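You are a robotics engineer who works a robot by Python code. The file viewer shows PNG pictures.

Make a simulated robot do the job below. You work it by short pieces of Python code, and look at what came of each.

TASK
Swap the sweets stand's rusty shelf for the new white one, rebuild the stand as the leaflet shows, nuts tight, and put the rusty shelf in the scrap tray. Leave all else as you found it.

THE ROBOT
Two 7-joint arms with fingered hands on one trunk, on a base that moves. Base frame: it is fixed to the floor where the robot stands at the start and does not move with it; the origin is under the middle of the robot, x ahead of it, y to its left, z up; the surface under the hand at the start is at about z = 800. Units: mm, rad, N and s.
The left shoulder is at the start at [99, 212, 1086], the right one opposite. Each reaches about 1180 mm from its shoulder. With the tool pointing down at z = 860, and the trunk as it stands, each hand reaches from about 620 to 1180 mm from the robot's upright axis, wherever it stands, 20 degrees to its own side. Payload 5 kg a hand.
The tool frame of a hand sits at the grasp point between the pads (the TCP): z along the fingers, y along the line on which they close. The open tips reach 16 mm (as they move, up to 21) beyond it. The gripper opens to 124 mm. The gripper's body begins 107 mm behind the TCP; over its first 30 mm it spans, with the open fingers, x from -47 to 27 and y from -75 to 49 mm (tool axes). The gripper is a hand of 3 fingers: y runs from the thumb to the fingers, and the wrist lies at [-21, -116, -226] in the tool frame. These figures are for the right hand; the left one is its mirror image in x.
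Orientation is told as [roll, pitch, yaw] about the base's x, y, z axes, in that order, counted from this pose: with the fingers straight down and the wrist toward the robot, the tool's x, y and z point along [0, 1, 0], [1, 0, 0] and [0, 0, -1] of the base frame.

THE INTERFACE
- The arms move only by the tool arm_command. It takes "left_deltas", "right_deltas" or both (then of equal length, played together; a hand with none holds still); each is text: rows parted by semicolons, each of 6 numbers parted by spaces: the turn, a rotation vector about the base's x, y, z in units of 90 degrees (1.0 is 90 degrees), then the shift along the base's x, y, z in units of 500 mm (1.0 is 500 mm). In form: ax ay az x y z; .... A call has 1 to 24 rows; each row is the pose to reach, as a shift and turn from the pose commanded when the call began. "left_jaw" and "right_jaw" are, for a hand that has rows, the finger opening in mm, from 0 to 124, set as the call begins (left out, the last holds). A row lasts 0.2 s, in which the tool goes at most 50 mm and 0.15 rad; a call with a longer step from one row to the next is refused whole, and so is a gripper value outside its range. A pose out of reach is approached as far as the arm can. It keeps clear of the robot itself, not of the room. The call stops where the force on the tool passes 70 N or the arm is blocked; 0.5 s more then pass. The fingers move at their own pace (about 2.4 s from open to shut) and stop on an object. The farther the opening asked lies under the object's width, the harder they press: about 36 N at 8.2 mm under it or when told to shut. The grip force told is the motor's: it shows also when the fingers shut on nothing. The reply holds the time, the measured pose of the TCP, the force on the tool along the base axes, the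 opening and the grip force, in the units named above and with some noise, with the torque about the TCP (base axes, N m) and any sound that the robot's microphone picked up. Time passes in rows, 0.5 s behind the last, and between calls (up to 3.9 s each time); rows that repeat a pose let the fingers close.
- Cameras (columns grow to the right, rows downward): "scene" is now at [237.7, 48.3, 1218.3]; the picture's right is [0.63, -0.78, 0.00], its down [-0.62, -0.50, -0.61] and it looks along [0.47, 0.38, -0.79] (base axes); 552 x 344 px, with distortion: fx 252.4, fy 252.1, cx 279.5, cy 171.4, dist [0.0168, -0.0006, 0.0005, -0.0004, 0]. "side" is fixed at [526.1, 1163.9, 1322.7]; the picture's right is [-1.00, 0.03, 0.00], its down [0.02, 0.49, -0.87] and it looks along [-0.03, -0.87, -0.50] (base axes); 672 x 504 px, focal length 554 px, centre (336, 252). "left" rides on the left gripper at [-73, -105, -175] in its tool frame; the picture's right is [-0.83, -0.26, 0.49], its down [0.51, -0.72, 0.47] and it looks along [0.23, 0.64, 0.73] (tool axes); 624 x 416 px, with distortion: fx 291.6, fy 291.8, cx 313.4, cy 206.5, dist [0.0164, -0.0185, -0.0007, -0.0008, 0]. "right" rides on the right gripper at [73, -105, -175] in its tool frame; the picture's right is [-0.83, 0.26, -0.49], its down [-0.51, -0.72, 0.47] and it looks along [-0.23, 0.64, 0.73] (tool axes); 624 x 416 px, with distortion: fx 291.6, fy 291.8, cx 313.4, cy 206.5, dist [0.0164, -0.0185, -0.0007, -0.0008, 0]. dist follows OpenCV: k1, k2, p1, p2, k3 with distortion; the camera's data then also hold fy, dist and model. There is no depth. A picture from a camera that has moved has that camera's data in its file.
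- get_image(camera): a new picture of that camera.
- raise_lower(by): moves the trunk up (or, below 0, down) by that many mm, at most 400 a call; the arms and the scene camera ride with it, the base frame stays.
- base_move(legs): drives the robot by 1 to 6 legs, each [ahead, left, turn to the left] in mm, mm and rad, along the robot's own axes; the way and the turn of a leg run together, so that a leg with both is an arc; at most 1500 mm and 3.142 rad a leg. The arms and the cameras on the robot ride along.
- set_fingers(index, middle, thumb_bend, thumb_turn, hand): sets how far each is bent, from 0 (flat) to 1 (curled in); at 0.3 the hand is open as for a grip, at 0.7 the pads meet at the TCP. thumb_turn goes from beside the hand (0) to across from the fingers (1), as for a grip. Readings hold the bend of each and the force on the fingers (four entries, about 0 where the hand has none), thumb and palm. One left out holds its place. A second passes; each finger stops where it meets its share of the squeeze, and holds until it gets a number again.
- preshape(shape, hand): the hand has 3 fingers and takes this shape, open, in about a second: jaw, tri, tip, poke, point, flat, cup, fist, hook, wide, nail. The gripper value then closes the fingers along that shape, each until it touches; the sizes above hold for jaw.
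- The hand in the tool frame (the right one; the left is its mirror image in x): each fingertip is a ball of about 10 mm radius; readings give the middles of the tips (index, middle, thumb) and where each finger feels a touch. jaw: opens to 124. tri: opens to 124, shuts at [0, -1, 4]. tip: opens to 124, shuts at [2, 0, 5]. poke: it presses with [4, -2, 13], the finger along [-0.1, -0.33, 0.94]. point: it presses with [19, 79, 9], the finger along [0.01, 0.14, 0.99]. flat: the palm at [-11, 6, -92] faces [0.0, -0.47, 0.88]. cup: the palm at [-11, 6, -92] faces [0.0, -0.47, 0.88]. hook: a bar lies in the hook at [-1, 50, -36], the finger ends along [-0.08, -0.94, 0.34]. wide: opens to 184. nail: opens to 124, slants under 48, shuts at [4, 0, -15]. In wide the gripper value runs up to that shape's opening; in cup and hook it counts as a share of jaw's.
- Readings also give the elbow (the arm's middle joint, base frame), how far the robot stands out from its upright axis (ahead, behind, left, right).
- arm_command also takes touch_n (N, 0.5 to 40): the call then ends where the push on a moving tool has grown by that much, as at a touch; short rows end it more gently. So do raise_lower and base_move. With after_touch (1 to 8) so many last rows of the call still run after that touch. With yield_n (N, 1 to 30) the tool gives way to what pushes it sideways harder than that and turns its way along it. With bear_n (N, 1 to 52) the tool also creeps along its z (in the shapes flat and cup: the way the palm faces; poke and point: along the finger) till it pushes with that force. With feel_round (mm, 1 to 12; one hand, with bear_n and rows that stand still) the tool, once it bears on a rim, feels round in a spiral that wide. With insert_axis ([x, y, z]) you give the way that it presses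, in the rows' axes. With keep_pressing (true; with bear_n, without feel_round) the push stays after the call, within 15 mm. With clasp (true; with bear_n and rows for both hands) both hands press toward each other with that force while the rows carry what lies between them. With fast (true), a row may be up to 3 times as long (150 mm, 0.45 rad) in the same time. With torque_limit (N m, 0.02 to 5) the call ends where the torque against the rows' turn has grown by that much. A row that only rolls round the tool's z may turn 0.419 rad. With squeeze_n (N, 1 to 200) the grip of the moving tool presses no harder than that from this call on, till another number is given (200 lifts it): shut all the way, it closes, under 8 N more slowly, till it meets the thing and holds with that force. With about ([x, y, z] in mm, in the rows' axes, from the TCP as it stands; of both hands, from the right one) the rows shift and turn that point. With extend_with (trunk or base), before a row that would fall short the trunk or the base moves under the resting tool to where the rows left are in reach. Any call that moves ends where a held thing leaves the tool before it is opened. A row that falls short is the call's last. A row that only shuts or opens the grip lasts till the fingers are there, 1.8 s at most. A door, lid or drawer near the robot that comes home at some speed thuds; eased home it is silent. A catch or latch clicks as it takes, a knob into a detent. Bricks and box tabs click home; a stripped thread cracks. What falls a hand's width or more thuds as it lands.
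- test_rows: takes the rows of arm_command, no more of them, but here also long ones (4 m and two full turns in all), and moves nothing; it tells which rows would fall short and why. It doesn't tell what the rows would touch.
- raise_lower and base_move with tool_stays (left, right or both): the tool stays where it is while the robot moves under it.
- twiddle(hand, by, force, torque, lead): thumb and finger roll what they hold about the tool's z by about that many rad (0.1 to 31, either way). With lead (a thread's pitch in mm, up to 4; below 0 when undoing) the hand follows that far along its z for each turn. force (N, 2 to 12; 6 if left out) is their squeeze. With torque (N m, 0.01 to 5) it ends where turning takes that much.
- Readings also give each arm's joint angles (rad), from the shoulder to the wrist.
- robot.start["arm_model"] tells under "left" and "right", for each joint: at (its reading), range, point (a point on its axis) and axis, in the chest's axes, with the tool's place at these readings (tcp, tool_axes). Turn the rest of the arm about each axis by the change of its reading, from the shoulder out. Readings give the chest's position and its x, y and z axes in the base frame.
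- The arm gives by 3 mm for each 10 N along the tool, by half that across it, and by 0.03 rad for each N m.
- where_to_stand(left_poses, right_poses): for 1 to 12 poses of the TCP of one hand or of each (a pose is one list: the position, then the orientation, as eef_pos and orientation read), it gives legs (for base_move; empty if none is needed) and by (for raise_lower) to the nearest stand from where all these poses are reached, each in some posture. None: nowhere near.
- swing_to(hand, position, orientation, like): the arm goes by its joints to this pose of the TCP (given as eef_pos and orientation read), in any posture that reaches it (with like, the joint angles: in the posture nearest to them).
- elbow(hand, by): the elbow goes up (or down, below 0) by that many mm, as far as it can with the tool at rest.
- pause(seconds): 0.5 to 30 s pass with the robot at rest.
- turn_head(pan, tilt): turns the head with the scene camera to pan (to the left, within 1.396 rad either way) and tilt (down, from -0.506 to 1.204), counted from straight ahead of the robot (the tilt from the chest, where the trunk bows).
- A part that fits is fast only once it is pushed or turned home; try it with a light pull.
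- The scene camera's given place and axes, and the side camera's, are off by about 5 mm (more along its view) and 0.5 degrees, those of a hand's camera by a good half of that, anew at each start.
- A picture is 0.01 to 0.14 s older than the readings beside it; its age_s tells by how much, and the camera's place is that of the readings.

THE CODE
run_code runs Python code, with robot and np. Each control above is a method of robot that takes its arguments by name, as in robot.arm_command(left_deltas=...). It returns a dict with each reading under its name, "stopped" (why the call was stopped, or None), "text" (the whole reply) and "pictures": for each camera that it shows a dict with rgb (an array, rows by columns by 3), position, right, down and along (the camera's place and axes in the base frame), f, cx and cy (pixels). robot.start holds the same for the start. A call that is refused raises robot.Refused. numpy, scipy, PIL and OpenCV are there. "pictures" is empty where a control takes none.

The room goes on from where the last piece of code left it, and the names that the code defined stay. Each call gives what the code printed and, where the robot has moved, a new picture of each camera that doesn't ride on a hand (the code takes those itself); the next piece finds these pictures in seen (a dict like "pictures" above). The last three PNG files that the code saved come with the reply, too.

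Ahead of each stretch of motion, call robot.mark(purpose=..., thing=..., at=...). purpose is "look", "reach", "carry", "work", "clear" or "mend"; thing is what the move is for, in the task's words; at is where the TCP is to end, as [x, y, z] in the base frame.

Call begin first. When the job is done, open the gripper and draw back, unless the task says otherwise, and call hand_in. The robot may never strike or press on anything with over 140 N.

Request:
begin()

```text
The code runs in /workdir/runs/start0.
time_s: 0.0
left_eef_pos: [519.6, 378.1, 1121.7]
left_orientation: [0.0, 0.0, 0.0]
left_force: [0.1, 0.1, -0.5]
left_moment: [-0.01, -0.02, 0.0]
left_grip_width: 123.8
left_finger_force: 0.1
left_shape: jaw
left_bend: [0.3, 0.3, 0.3, 0.97]
left_finger forces: [0.0, 0.1, 0.0, 0.0, 0.0, 0.0]
left_fingertips: [[-9.0, 70.9, 3.5], [16.1, 70.5, 5.3], [0.5, -72.6, 2.1]]
left_joint angles: [0.922, 1.73, 0.344, 2.299, 1.672, -1.461, 0.777]
left_elbow: [105.3, 680.8, 1180.1]
right_eef_pos: [724.2, -161.2, 1050.8]
right_orientation: [-0.001, 0.002, 0.001]
right_force: [0.4, 1.0, 0.3]
right_moment: [-0.01, 0.02, 0.02]
right_grip_width: 123.5
right_finger_force: 0.0
right_shape: jaw
right_bend: [0.3, 0.3, 0.3, 0.97]
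right_finger forces: [0.0, 0.0, 0.0, 0.1, 0.0, 0.1]
right_fingertips: [[9.7, 71.3, 3.7], [-16.8, 71.3, 5.0], [0.0, -72.4, 2.2]]
right_joint angles: [1.834, 0.63, -0.632, 2.039, 0.913, -2.011, 0.871]
right_elbow: [481.2, -478.0, 970.8]
trunk travel left (down, up): [-275.0, 288.0]
robot x, y, heading: [-0.2, 1.2, 0.003]
stands out: [820.0, 297.0, 771.0, 570.0]
chest position: [82.3, -0.5, 1098.9]
chest axes: [[0.8074, 0.0, -0.59], [0.0, 1.0, 0.0], [0.59, 0.0, 0.8074]]
head pan, tilt: [0.679, 0.915]
at 0 s; pictures: scene, side
```

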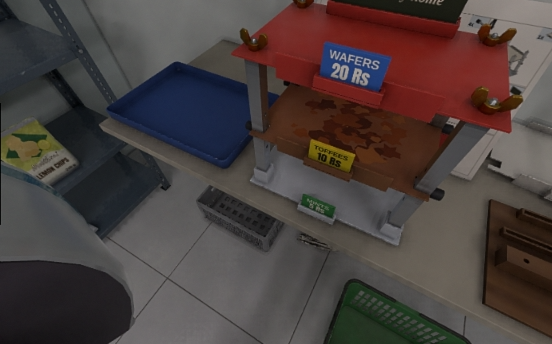

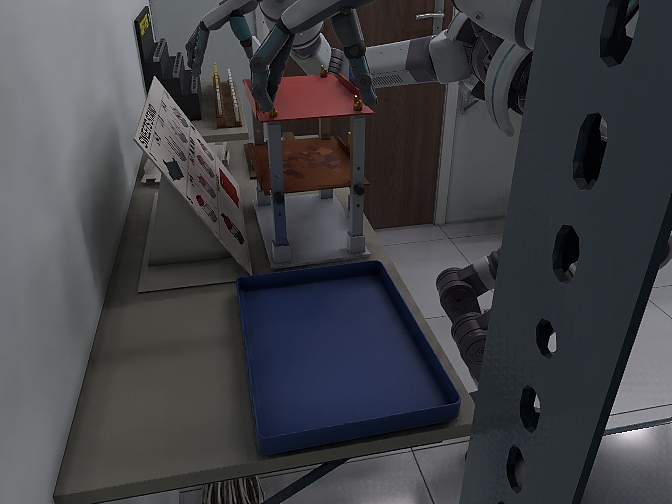

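```python
from PIL import Image
import cv2, json
print(robot.start.keys())
def save(p,name,scale=1):
    im=Image.fromarray(p['rgb'])
    if scale!=1: im=im.resize((int(im.width*scale),int(im.height*scale)),Image.LANCZOS)
    im.save(name)
P={}
for c in ['scene','side','left','right']:
    r=robot.get_image(camera=c)
    P[c]=r['pictures'][c]
    print(c,{k:v for k,v in P[c].items() if k!='rgb'})
save(P['left'],'left.png',2);save(P['right'],'right.png',2);save(P['scene'],'scene.png',2.5)
print(robot.start['arm_model'])
```

```text
dict_keys(['stopped', 'text', 'time_s', 'left_eef_pos', 'left_orientation', 'left_force', 'left_moment', 'left_grip_width', 'left_finger_force', 'left_shape', 'left_bend', 'left_finger forces', 'left_fingertips', 'left_joint angles', 'left_elbow', 'right_eef_pos', 'right_orientation', 'right_force', 'right_moment', 'right_grip_width', 'right_finger_force', 'right_shape', 'right_bend', 'right_finger forces', 'right_fingertips', 'right_joint angles', 'right_elbow', 'trunk travel left (down, up)', 'robot x, y, heading', 'stands out', 'chest position', 'chest axes', 'head pan, tilt', 'pictures', 'arm_model'])
scene {'position': array([ 237.7,   48.3, 1218.3]), 'right': array([ 0.6279, -0.7783,  0.    ]), 'down': array([-0.6169, -0.4977, -0.6097]), 'along': array([ 0.4745,  0.3828, -0.7927]), 'f': 252.4, 'cx': 279.5, 'cy': 171.4, 'fy': 252.1, 'dist': array([ 0.0168, -0.0006,  0.0005, -0.0004,  0.    ]), 'model': 'radial', 'age_s': 0.082}
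side {'position': array([ 526.1, 1163.9, 1322.7]), 'right': array([-0.9994,  0.0332,  0.    ]), 'down': array([ 0.0165,  0.495 , -0.8687]), 'along': array([-0.0289, -0.8682, -0.4953]), 'f': 554.5, 'cx': 336.0, 'cy': 252.0, 'age_s': 0.095}
left {'position': array([ 415.2,  306.8, 1298.6]), 'right': array([-0.261, -0.83 , -0.493]), 'down': array([-0.7216,  0.5069, -0.4716]), 'along': array([ 0.6413,  0.2326, -0.7312]), 'f': 291.6, 'cx': 313.4, 'cy': 206.5, 'fy': 291.8, 'dist': array([ 0.0164, -0.0185, -0.0007, -0.0008,  0.    ]), 'model': 'radial', 'age_s': 0.087}
right {'position': array([ 619.5,  -87.8, 1225.3]), 'right': array([ 0.2613, -0.8309,  0.4913]), 'down': array([-0.7218, -0.5061, -0.472 ]), 'along': array([ 0.6408, -0.2313, -0.732 ]), 'f': 291.6, 'cx': 313.4, 'cy': 206.5, 'fy': 291.8, 'dist': array([ 0.0164, -0.0185, -0.0007, -0.0008,  0.    ]), 'model': 'radial', 'age_s': 0.088}
{'left': {'at': [0.92084, 1.72962, 0.34418, 2.29808, 1.67185, -1.46032, 0.7765], 'range': [[-1.15192, 2.96706], [-0.40143, 2.56563], [-2.56563, 2.56563], [0.03491, 2.51327], [-2.86234, 2.86234], [-2.00713, 2.00713], [-3.00197, 3.00197]], 'point': [[20.0, 127.9, 0.0], [20.0, 211.7, 0.0], [1.9, 353.4, 13.7], [-29.3, 682.2, 79.9], [18.6, 609.0, 196.6], [112.0, 399.9, 390.8], [164.6, 399.9, 374.9]], 'axis': [[0.0, -1.0, 0.0], [0.6052, 0.0, 0.7961], [0.1259, -0.9874, -0.0957], [0.9442, 0.1489, -0.2939], [-0.3111, 0.6963, -0.6468], [-0.2031, -0.7135, -0.6705], [-0.9571, 0.0, 0.2899]], 'slides': [False, False, False, False, False, False, False], 'tcp': [338.5, 378.5, 277.0], 'tool_axes': [[0.0, 1.0, -0.0003], [0.8075, 0.0002, 0.5899], [0.5899, -0.0002, -0.8075]]}, 'right': {'at': [1.83399, 0.63059, -0.63268, 2.03785, 0.91298, -2.0101, 0.87022], 'range': [[-1.15192, 2.96706], [-0.40143, 2.56563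], [-2.56563, 2.56563], [0.03491, 2.51327], [-2.86234, 2.86234], [-2.00713, 2.00713], [-3.00197, 3.00197]], 'point': [[20.0, -128.0, 0.0], [20.0, -211.7, 0.0], [131.9, -296.4, 30.2], [397.6, -476.7, 131.7], [391.1, -390.1, 248.9], [319.6, -182.3, 453.6], [372.3, -182.3, 437.6]], 'axis': [[0.0, -1.0, 0.0], [0.2602, 0.0, -0.9656], [0.7798, -0.5897, 0.2101], [-0.613, -0.6513, 0.4472], [-0.2379, 0.6919, 0.6817], [0.2214, -0.6447, 0.7317], [0.9571, -0.0001, -0.2897]], 'slides': [False, False, False, False, False, False, False], 'tcp': [546.2, -161.0, 339.8], 'tool_axes': [[0.0001, 1.0, 0.0001], [0.8074, -0.0001, 0.59], [0.59, 0.0, -0.8074]]}}
at 0 s; pictures: left.png, right.png, scene.png
```

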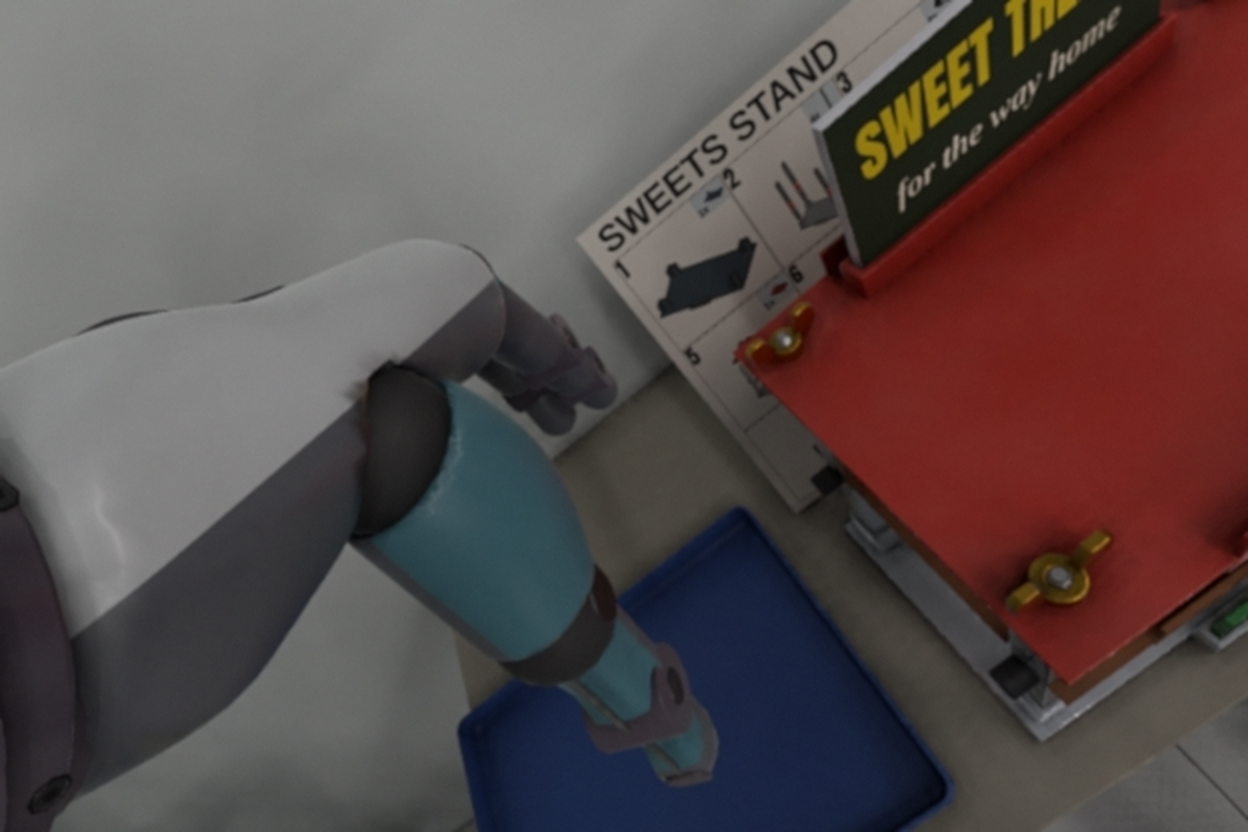

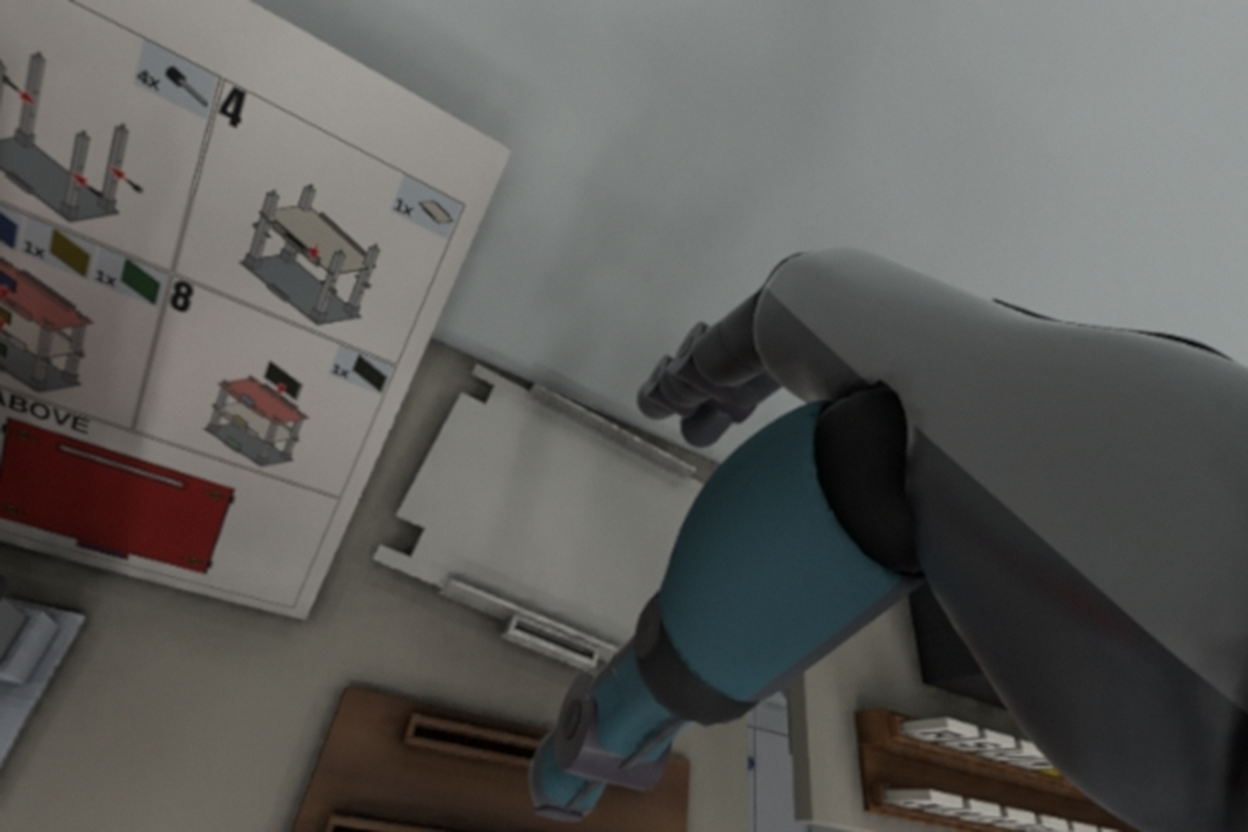

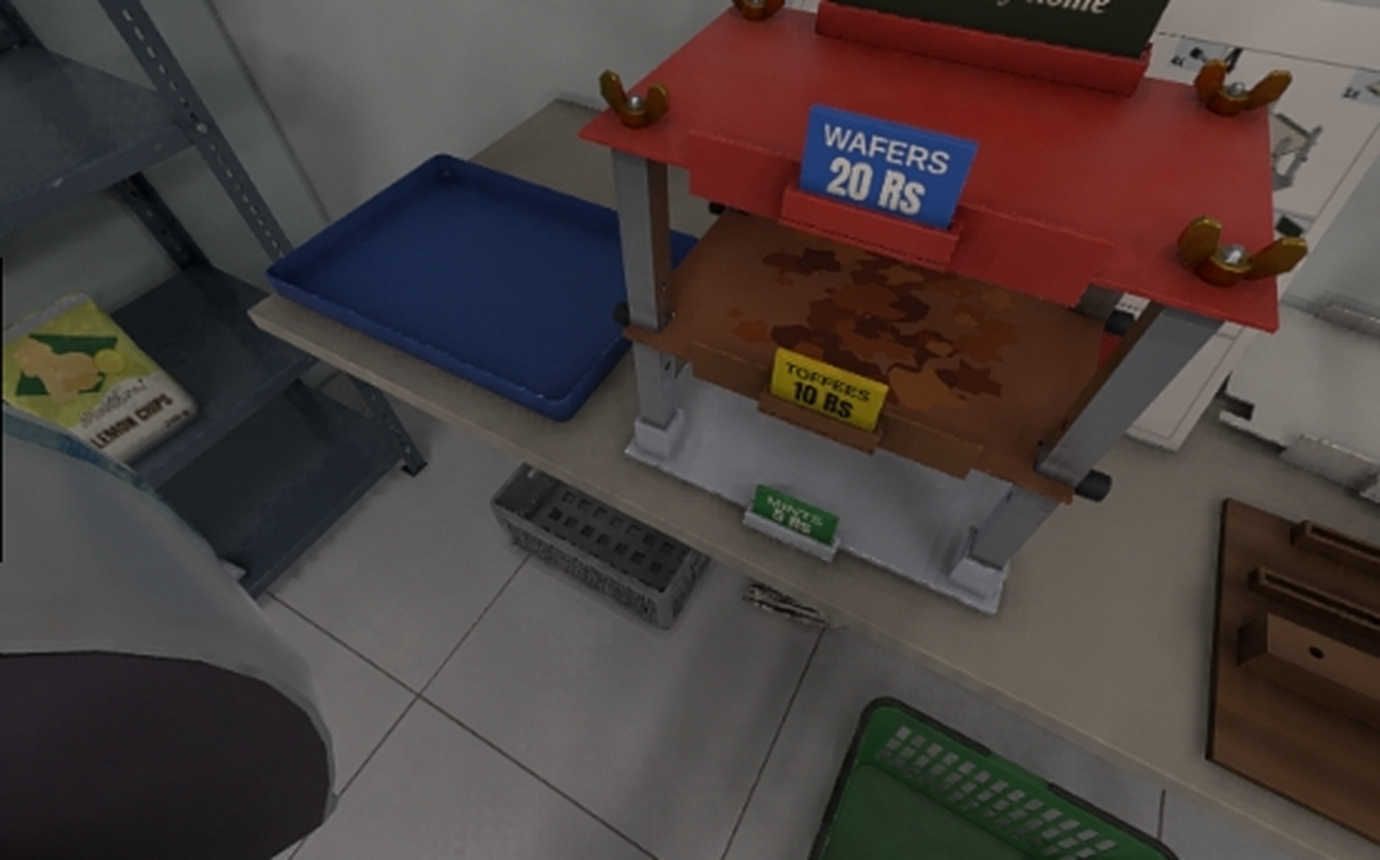

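```python
save(P['side'],'side.png',2)
robot.mark(purpose='look',thing='the sweets stand, the leaflet and the new shelf',at=[724,-161,1051])
r=robot.turn_head(pan=-0.15,tilt=0.75)
print(r['text'])
P['s1']=robot.get_image(camera='scene')['pictures']['scene']
save(P['s1'],'scene.png',2.5)
print({k:v for k,v in P['s1'].items() if k!='rgb'})
```

```text
time_s: 1.6
left_eef_pos: [519.6, 378.1, 1121.7]
left_orientation: [0.0, 0.0, 0.0]
left_force: [-0.5, -0.1, -0.4]
left_moment: [0.01, 0.02, 0.0]
left_grip_width: 123.8
left_finger_force: 0.0
left_shape: jaw
left_bend: [0.3, 0.3, 0.3, 0.97]
left_finger forces: [0.1, 0.0, 0.0, 0.0, 0.1, 0.0]
left_fingertips: [[-9.0, 70.9, 3.5], [16.1, 70.5, 5.3], [0.5, -72.6, 2.1]]
left_joint angles: [0.922, 1.73, 0.344, 2.299, 1.672, -1.461, 0.777]
left_elbow: [105.3, 680.8, 1180.1]
right_eef_pos: [724.2, -161.2, 1050.8]
right_orientation: [-0.001, 0.002, 0.001]
right_force: [0.1, 0.2, -0.6]
right_moment: [0.01, 0.0, -0.01]
right_grip_width: 123.5
right_finger_force: 0.1
right_shape: jaw
right_bend: [0.3, 0.3, 0.3, 0.97]
right_finger forces: [0.1, 0.0, 0.0, 0.1, 0.0, 0.0]
right_fingertips: [[9.7, 71.3, 3.7], [-16.8, 71.3, 5.0], [0.0, -72.4, 2.2]]
right_joint angles: [1.834, 0.63, -0.632, 2.039, 0.913, -2.011, 0.871]
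right_elbow: [481.2, -478.0, 970.8]
trunk travel left (down, up): [-275.0, 288.0]
robot x, y, heading: [-0.2, 1.2, 0.003]
stands out: [820.0, 297.0, 771.0, 570.0]
chest position: [82.3, -0.5, 1098.9]
chest axes: [[0.8074, 0.0, -0.59], [0.0, 1.0, 0.0], [0.59, 0.0, 0.8074]]
head pan, tilt: [-0.152, 0.75]
{'position': array([ 262.3,  -12.9, 1231.7]), 'right': array([-0.1511, -0.9885,  0.    ]), 'down': array([-0.6744,  0.1031, -0.7311]), 'along': array([ 0.7227, -0.1105, -0.6822]), 'f': 252.4, 'cx': 279.5, 'cy': 171.4, 'fy': 252.1, 'dist': array([ 0.0168, -0.0006,  0.0005, -0.0004,  0.    ]), 'model': 'radial', 'age_s': 0.092}
at 2 s; pictures: scene, side, side.png, scene.png
```

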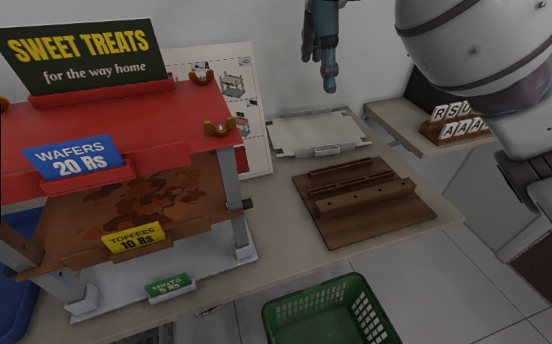

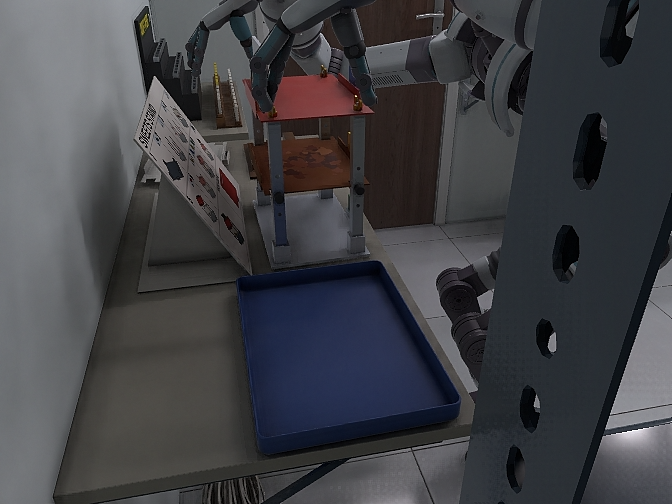

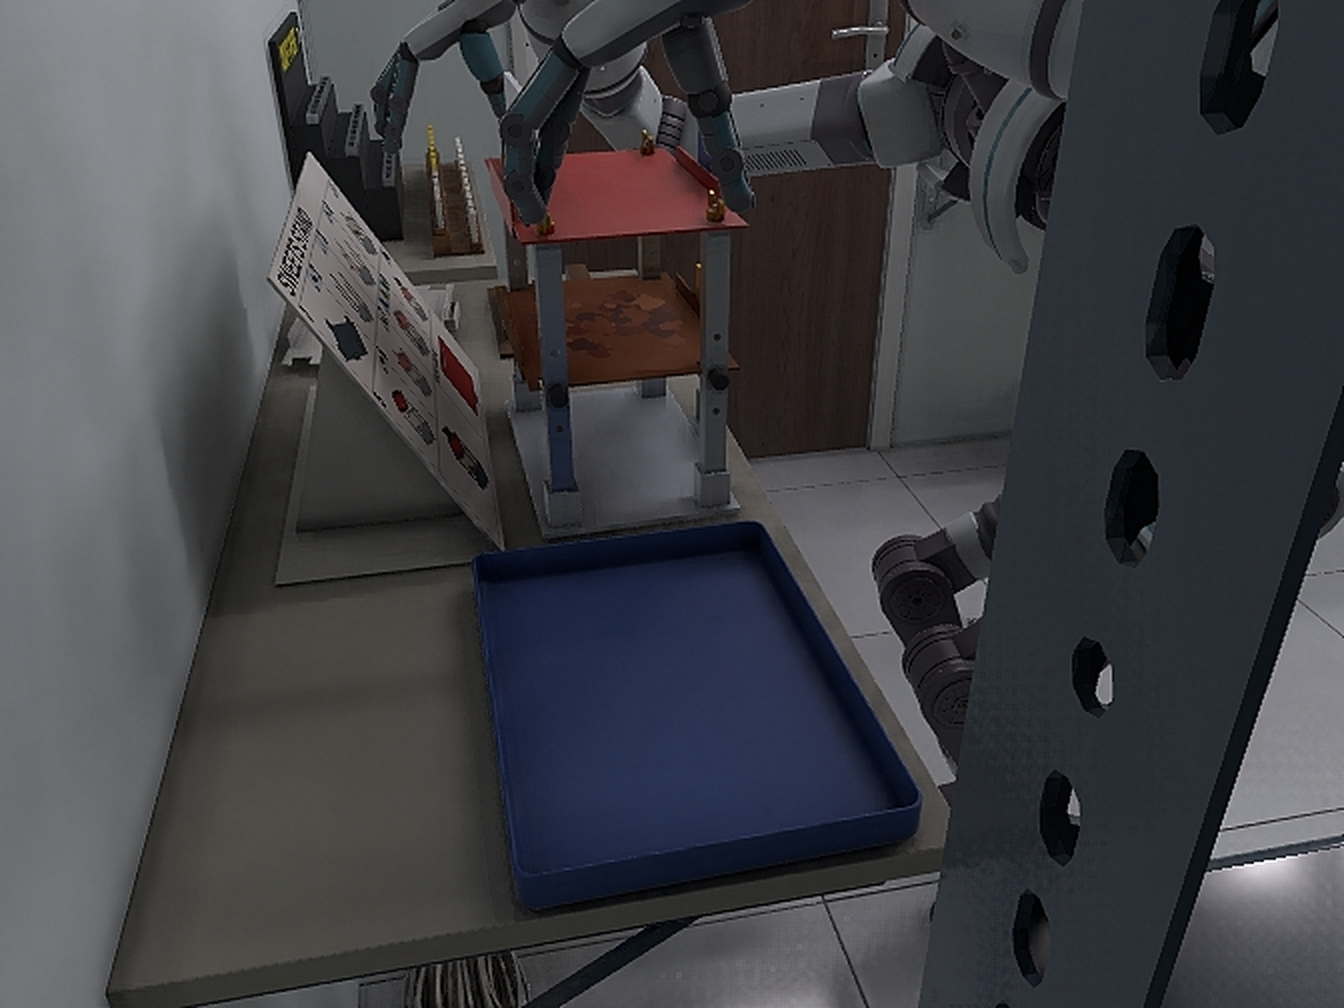

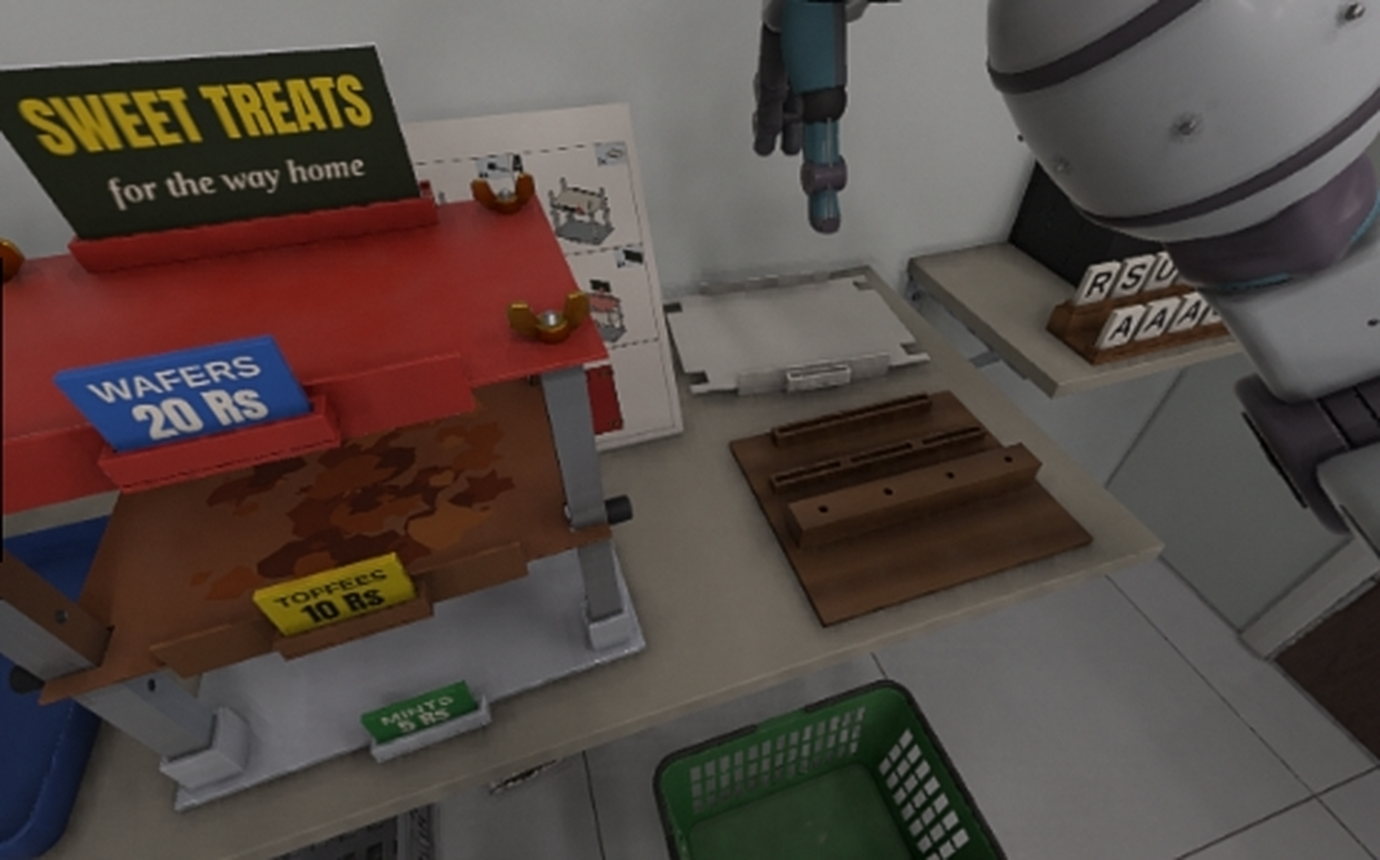

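```python
def Kof(p): return np.array([[p['f'],0,p['cx']],[0,p.get('fy',p['f']),p['cy']],[0,0,1.]])
def Dof(p): return np.array(p.get('dist',np.zeros(5)),float)
def Rof(p):
    R=np.array([p['right'],p['down'],p['along']],float)
    u,s,vt=np.linalg.svd(R); return u@vt
def ray(p,u,v):
    x=cv2.undistortPoints(np.array([[[u,v]]],float),Kof(p),Dof(p))[0,0]
    d=Rof(p).T@np.array([x[0],x[1],1.]); return np.array(p['position'],float),d/np.linalg.norm(d)
def onz(p,u,v,z):
    o,d=ray(p,u,v); return o+d*(z-o[2])/d[2]
def onplane(p,u,v,p0,n):
    o,d=ray(p,u,v); return o+d*np.dot(np.array(p0)-o,n)/np.dot(d,n)
def proj(p,X):
    X=np.atleast_2d(np.array(X,float)); c=(X-p['position'])@Rof(p).T
    uv,_=cv2.projectPoints(c.reshape(-1,1,3),np.zeros(3),np.zeros(3),Kof(p),Dof(p)); return uv.reshape(-1,2)
def tri(*obs):
    A=np.zeros((3,3));b=np.zeros(3);rs=[]
    for p,u,v in obs:
        o,d=ray(p,u,v);M=np.eye(3)-np.outer(d,d);A+=M;b+=M@o;rs.append((o,M))
    X=np.linalg.solve(A,b); return X.round(1),[round(float(np.linalg.norm(M@(X-o))),1) for o,M in rs]
def S(x,y,s): return ((x+.5)/s-.5,(y+.5)/s-.5)
def crop(p,box,name,s=6,gain=1.0,grid=10):
    x0,y0,x1,y1=box
    im=p['rgb'][y0:y1,x0:x1].astype(np.float32)
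    im=np.clip(255*(im/255*gain)**0.8,0,255).astype(np.uint8)
    im=cv2.resize(im,None,fx=s,fy=s,interpolation=cv2.INTER_CUBIC)
    if grid:
        for x in range((x0//grid+1)*grid,x1,grid):
            X=int((x-x0+.5)*s); cv2.line(im,(X,0),(X,8),(255,255,0),1); cv2.putText(im,str(x),(X-12,20),0,.38,(255,255,0),1)
        for y in range((y0//grid+1)*grid,y1,grid):
            Y=int((y-y0+.5)*s); cv2.line(im,(0,Y),(8,Y),(255,255,0),1); cv2.putText(im,str(y),(10,Y+4),0,.38,(255,255,0),1)
    Image.fromarray(im).save(name); return im
s0,s1,sd,L0,R0=P['scene'],P['s1'],P['side'],P['left'],P['right']
print('top FL corner',tri((s0,*S(581,133,2.5)),(sd,*S(748,224,2)),(L0,*S(1066,683,2))))
print('top BL corner',tri((sd,*S(522,240,2)),(L0,*S(735,352,2))))
print('top FR corner',tri((s0,*S(1277,328,2.5)),(s1,*S(608,356,2.5))))
print('nut FL',tri((s0,*S(634,103,2.5)),(L0,*S(1056,575,2))))
print('nut FR',tri((s0,*S(1233,255,2.5)),(s1,*S(549,319,2.5)),(sd,*S(646,140,2))))
print('base FL',tri((s0,*S(626,452,2.5)),(s1,*S(176,806,2.5)),(sd,*S(740,511,2)),(L0,*S(1040,738,2))))
print('leaf TL',tri((sd,*S(268,277,2)),(L0,*S(578,238,2))))
print('leaf BL',tri((sd,*S(503,548,2)),(L0,*S(796,512,2))))
print('leaf TR',tri((sd,*S(309,152,2)),(R0,*S(510,150,2)),(s1,*S(626,101,2.5))))
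print('leaf BR',tri((R0,*S(305,618,2)),(s1,*S(682,431,2.5)),(s0,*S(1175,449,2.5))))
print('white FL',tri((R0,*S(374,556,2)),(s1,*S(692,390,2.5))))
print('board BL',tri((R0,*S(345,686,2)),(s1,*S(730,441,2.5)),(s0,*S(1226,499,2.5))))
```

```text
top FL corner (array([ 433.7,  277.2, 1071. ]), [5.3, 5.3, 2.5])
top BL corner (array([ 612.6,  314.2, 1074.1]), [2.3, 2.3])
top FR corner (array([ 499.9,   -7. , 1058.8]), [0.4, 0.4])
nut FL (array([ 459.3,  264.7, 1074.2]), [2.1, 2.1])
nut FR (array([ 509.5,   16.5, 1080. ]), [6.6, 4.0, 10.5])
base FL (array([433.4, 278.1, 806.8]), [3.9, 2.2, 2.2, 2.5])
leaf TL (array([ 793.4,  371.2, 1065.1]), [1.8, 1.8])
leaf BL (array([643.2, 346.3, 814.7]), [2.4, 2.4])
leaf TR (array([ 865.7,  -42.4, 1063.9]), [4.2, 4.8, 2.2])
leaf BR (array([709.3, -65.1, 806.1]), [5.4, 2.9, 4.4])
white FL (array([753.8, -83.2, 822.8]), [2.8, 2.8])
board BL (array([ 683.9, -107.1,  808.4]), [4.4, 4.2, 5.5])
at 2 s; pictures: none, as the robot has not moved
```

```python
def rect(p,O,U,V,w,h,s=3,gain=1.4):
    xs,ys=np.meshgrid(np.arange(0,w,1/s),np.arange(0,h,1/s))
    X=np.array(O)+xs[...,None]*np.array(U)+ys[...,None]*np.array(V)
    uv=proj(p,X.reshape(-1,3)).reshape(xs.shape+(2,)).astype(np.float32)
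    c=(X-p['position'])@np.array(p['along']); uv[c<10]=-10
    im=cv2.remap(p['rgb'],uv[...,0],uv[...,1],cv2.INTER_CUBIC)
    return np.clip(im.astype(np.float32)*gain,0,255).astype(np.uint8)
TL=np.array([793.4,371.2,1065.]);BL=np.array([641.,346.,812.]);TR=np.array([865.7,-42.4,1064.])
U=(TR-TL);W=np.linalg.norm(U);U/=W;V=BL-TL;H=np.linalg.norm(V);V/=H
print(W,H,U,V)
for n,p in (('a',sd),('b',L0),('c',R0)):
    Image.fromarray(rect(p,TL-10*U-10*V,U,V,W+20,H+20,3,1.6)).save('leaf_%s.png'%n)
```

```text
419.8728974344498 296.4284061961674 [ 0.17219497 -0.98506001 -0.00238167] [-0.51412077 -0.0850121  -0.85349445]
at 2 s; pictures: leaf_a.png, leaf_b.png, leaf_c.png
```

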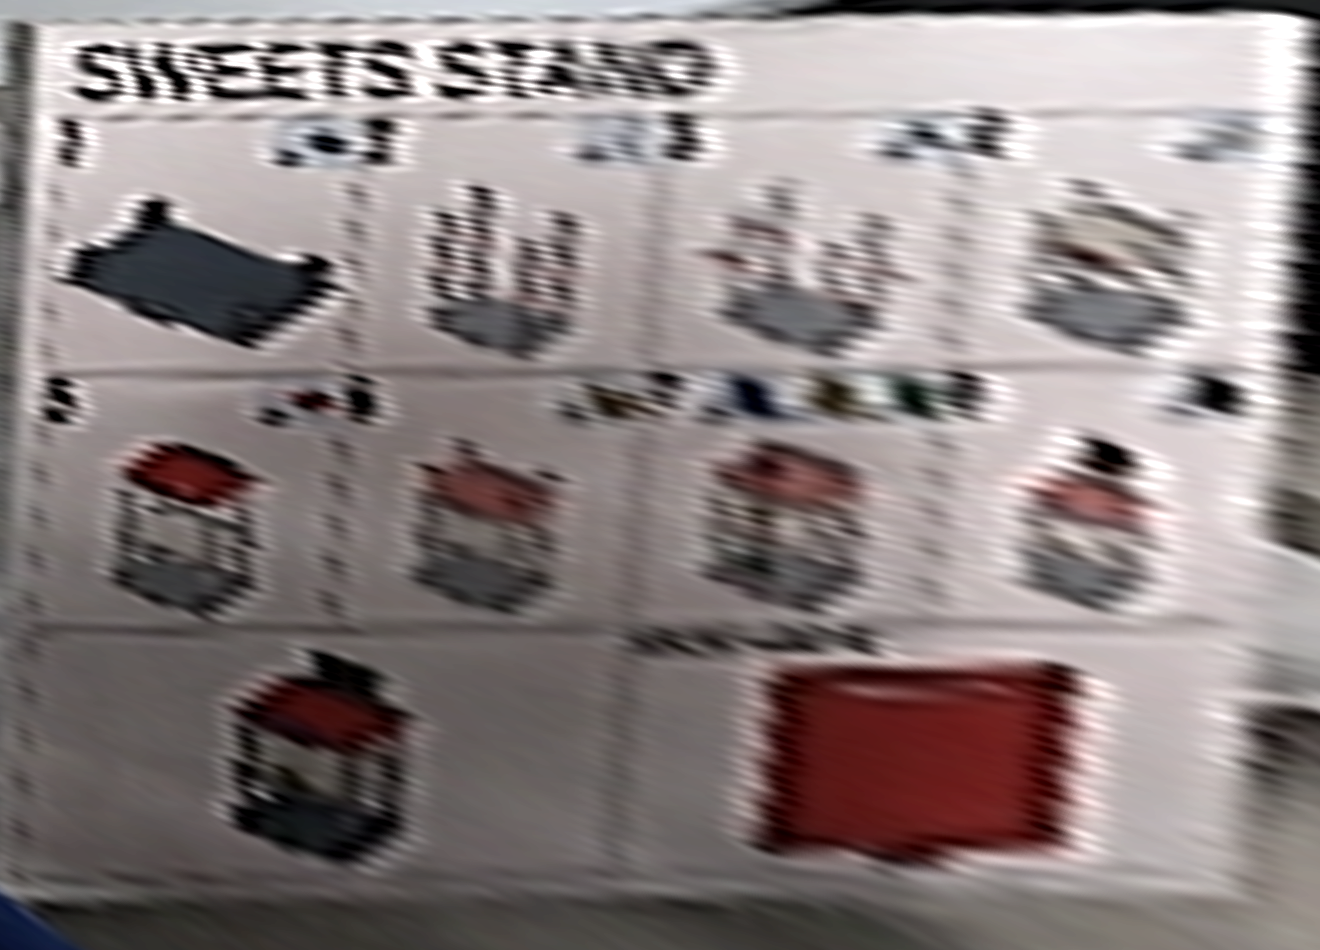

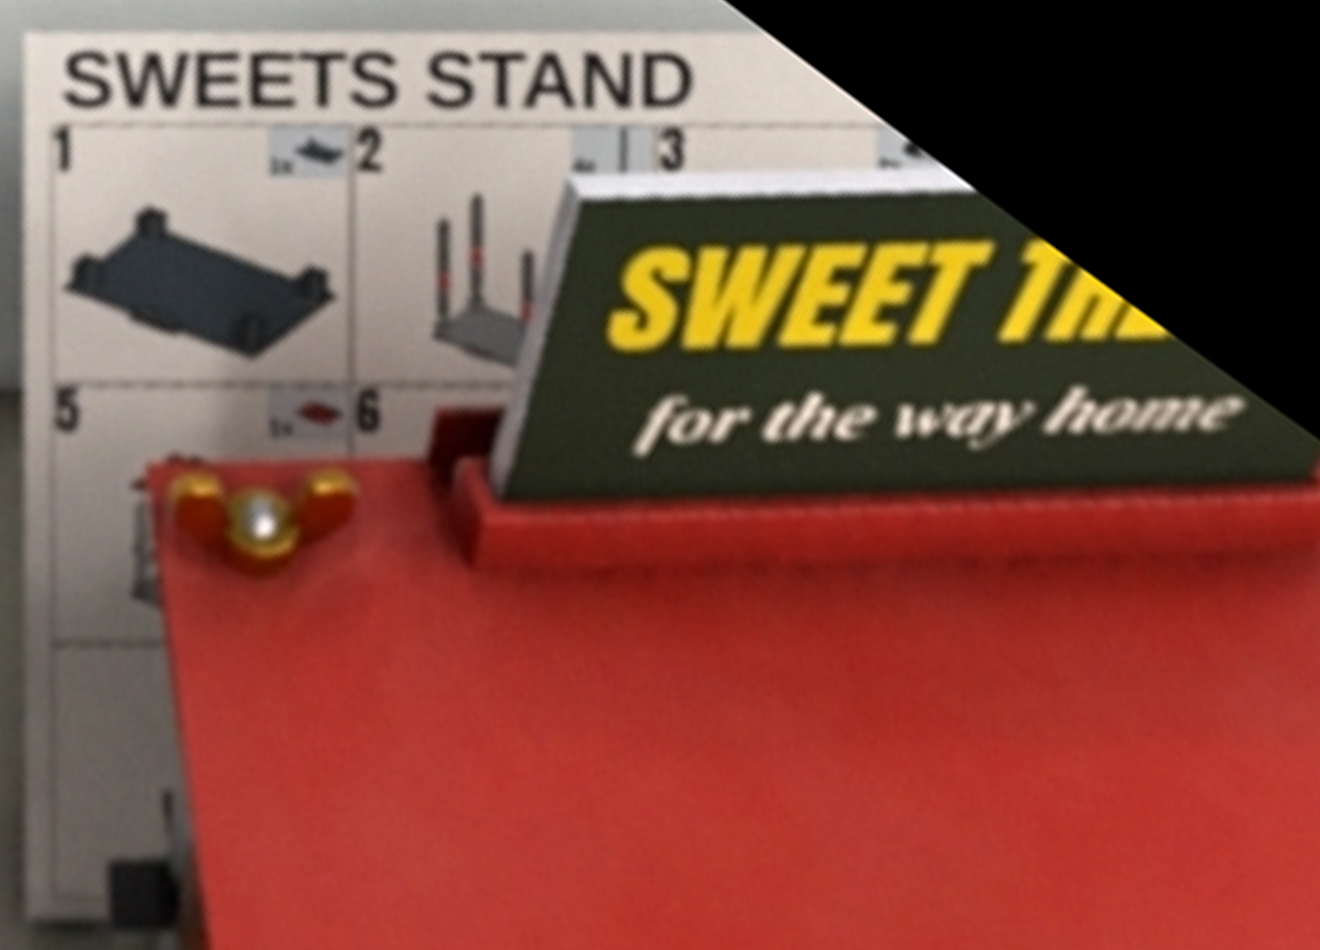

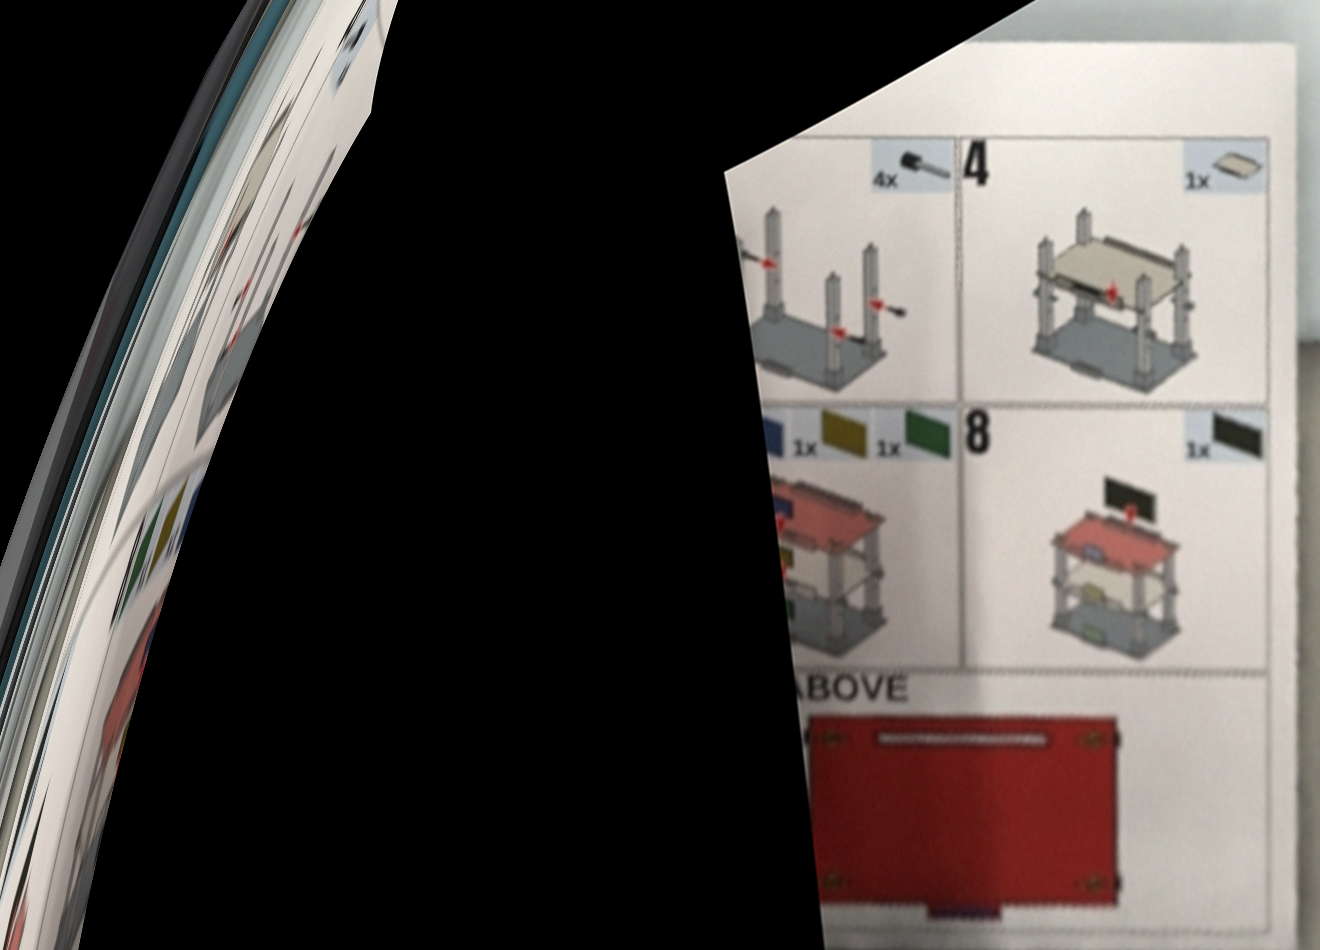

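```python
def rect(p,O,U,V,w,h,s=3,gain=1.4):
    xs,ys=np.meshgrid(np.arange(0,w,1/s),np.arange(0,h,1/s))
    X=np.array(O)+xs[...,None]*np.array(U)+ys[...,None]*np.array(V)
    uv=proj(p,X.reshape(-1,3)).reshape(xs.shape+(2,)).astype(np.float32)
    c=(X-p['position'])@Rof(p).T; uv[(c[...,2]<10)|(np.hypot(c[...,0],c[...,1])>1.45*c[...,2])]=-10
    im=cv2.remap(p['rgb'],uv[...,0],uv[...,1],cv2.INTER_CUBIC)
    return np.clip(im.astype(np.float32)*gain,0,255).astype(np.uint8)
def plan(p,z,x0,x1,y0,y1,s=1,gain=1.6,g=100):
    im=rect(p,[x1,y1,z],[0,-1,0],[-1,0,0],y1-y0,x1-x0,s,gain).copy()
    for x in range(int(np.ceil(x0/g)*g),x1,g):
        Y=int((x1-x)*s); cv2.line(im,(0,Y),(12,Y),(255,255,0),1); cv2.putText(im,str(x),(14,Y+4),0,.4,(255,255,0),1)
        for y in range(int(np.ceil(y0/g)*g),y1,g):
            cv2.drawMarker(im,(int((y1-y)*s),Y),(0,255,255),0,6,1)
    for y in range(int(np.ceil(y0/g)*g),y1,g):
        cv2.putText(im,str(y),(int((y1-y)*s)-12,12),0,.4,(255,255,0),1)
    return im
Image.fromarray(plan(sd,800,300,1050,-500,800)).save('a.png')
Image.fromarray(plan(s1,800,300,1050,-500,800)).save('b.png')
Image.fromarray(plan(R0,803,600,1050,-450,50,2.5,g=50)).save('c.png')
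```

```text
at 2 s; pictures: a.png, b.png, c.png
```

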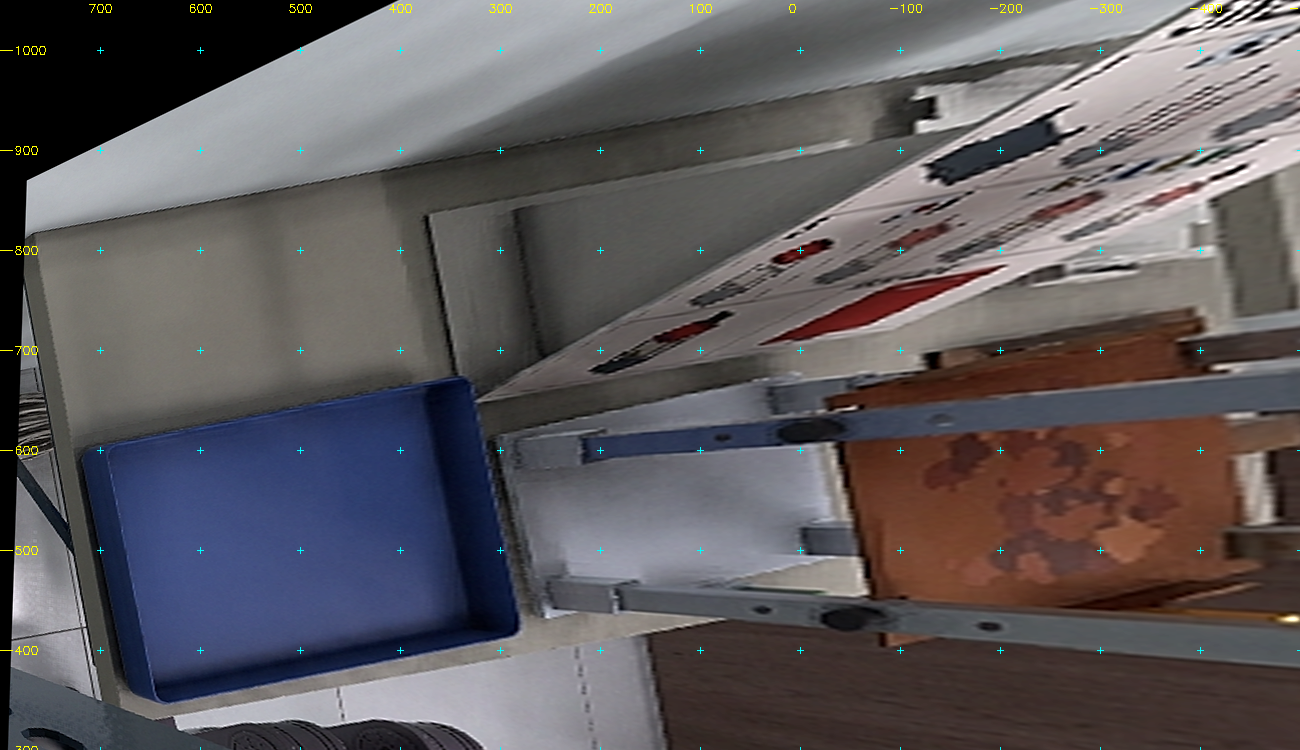

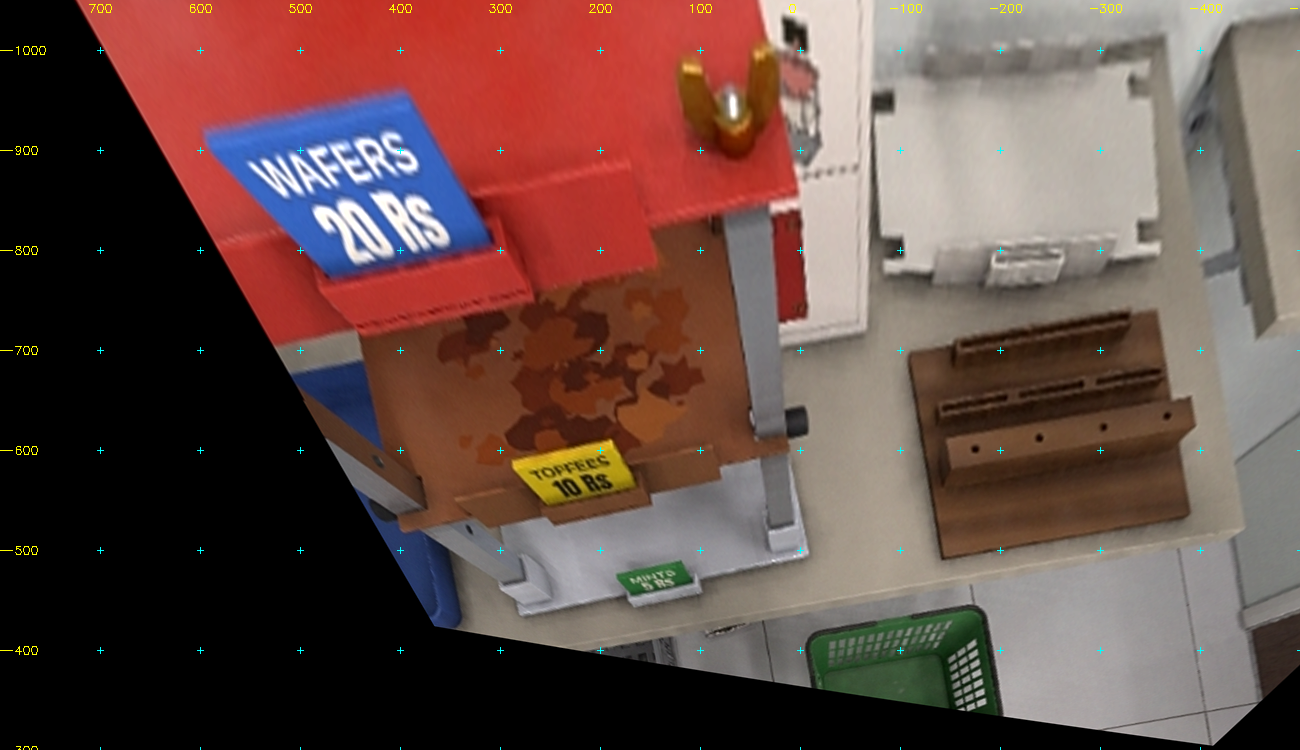

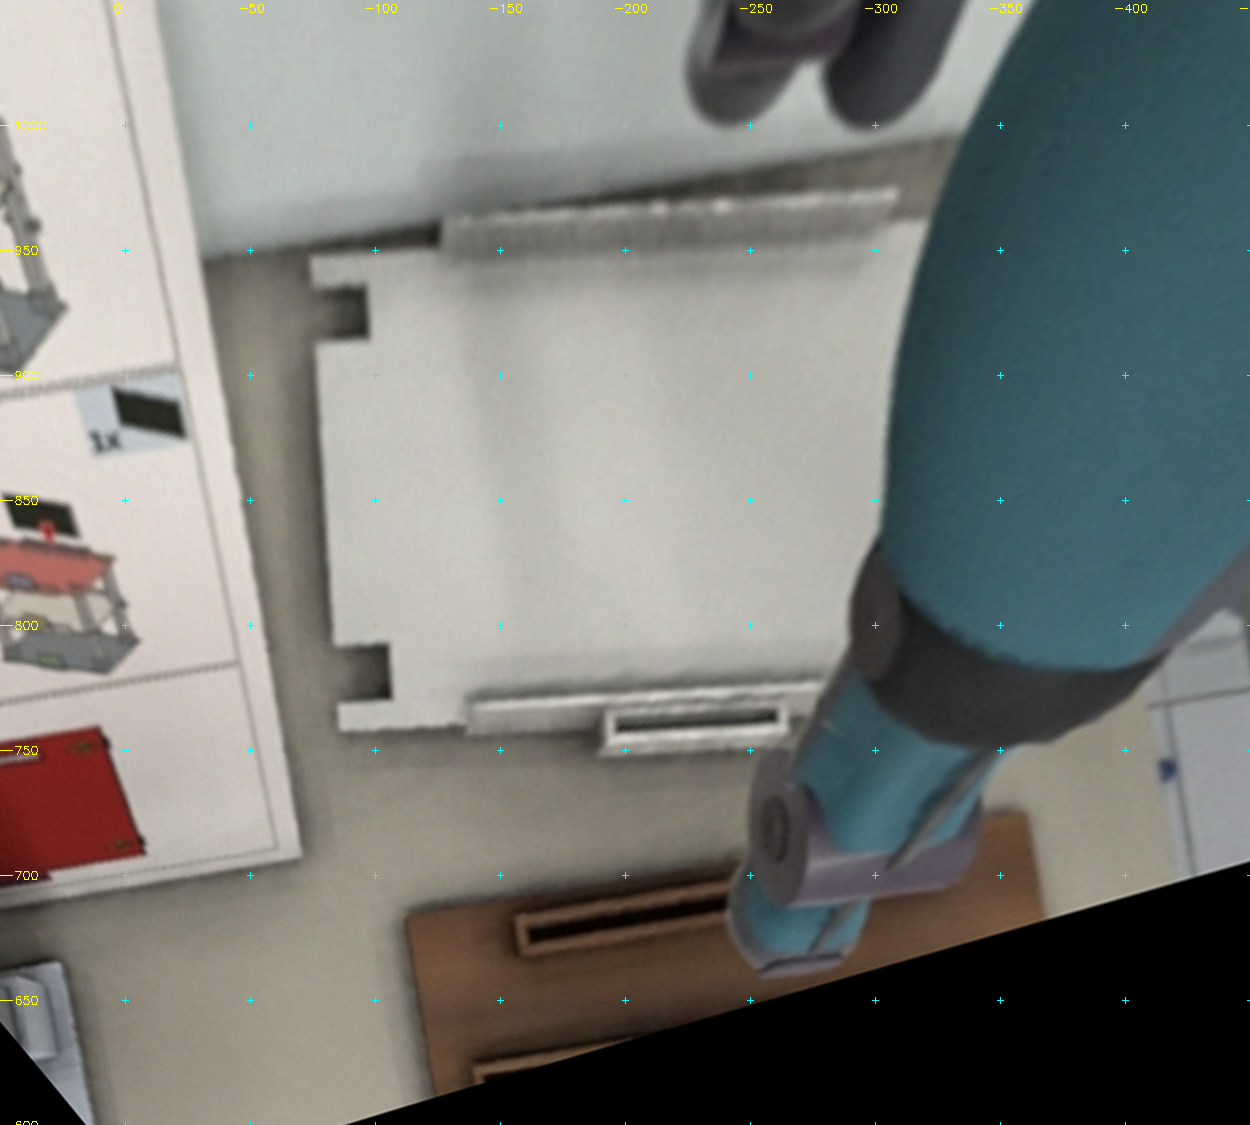

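```python
def avg(c,n=6):
    ps=[robot.get_image(camera=c)['pictures'][c] for i in range(n)]
    p=dict(ps[-1]); p['rgb']=np.mean([q['rgb'].astype(np.float32) for q in ps],0).round().astype(np.uint8)
    for k in ('position','right','down','along'): p[k]=np.mean([q[k] for q in ps],0)
    return p
sdA=avg('side',8); s1A=avg('scene',8); L0A=avg('left',6); R0A=avg('right',6)
print(np.abs(sdA['rgb'].astype(int)-sd['rgb']).mean())
crop(sdA,(130,110,270,200),'a.png',9,1.5)
crop(s1A,(255,95,445,255),'b.png',7,1.5)
crop(sdA,(235,55,385,275),'c.png',6,1.5)
print(robot.get_image(camera='side')['text'])
```

```text
0.9169048406399597
taken
at 2 s; pictures: a.png, b.png, c.png
```

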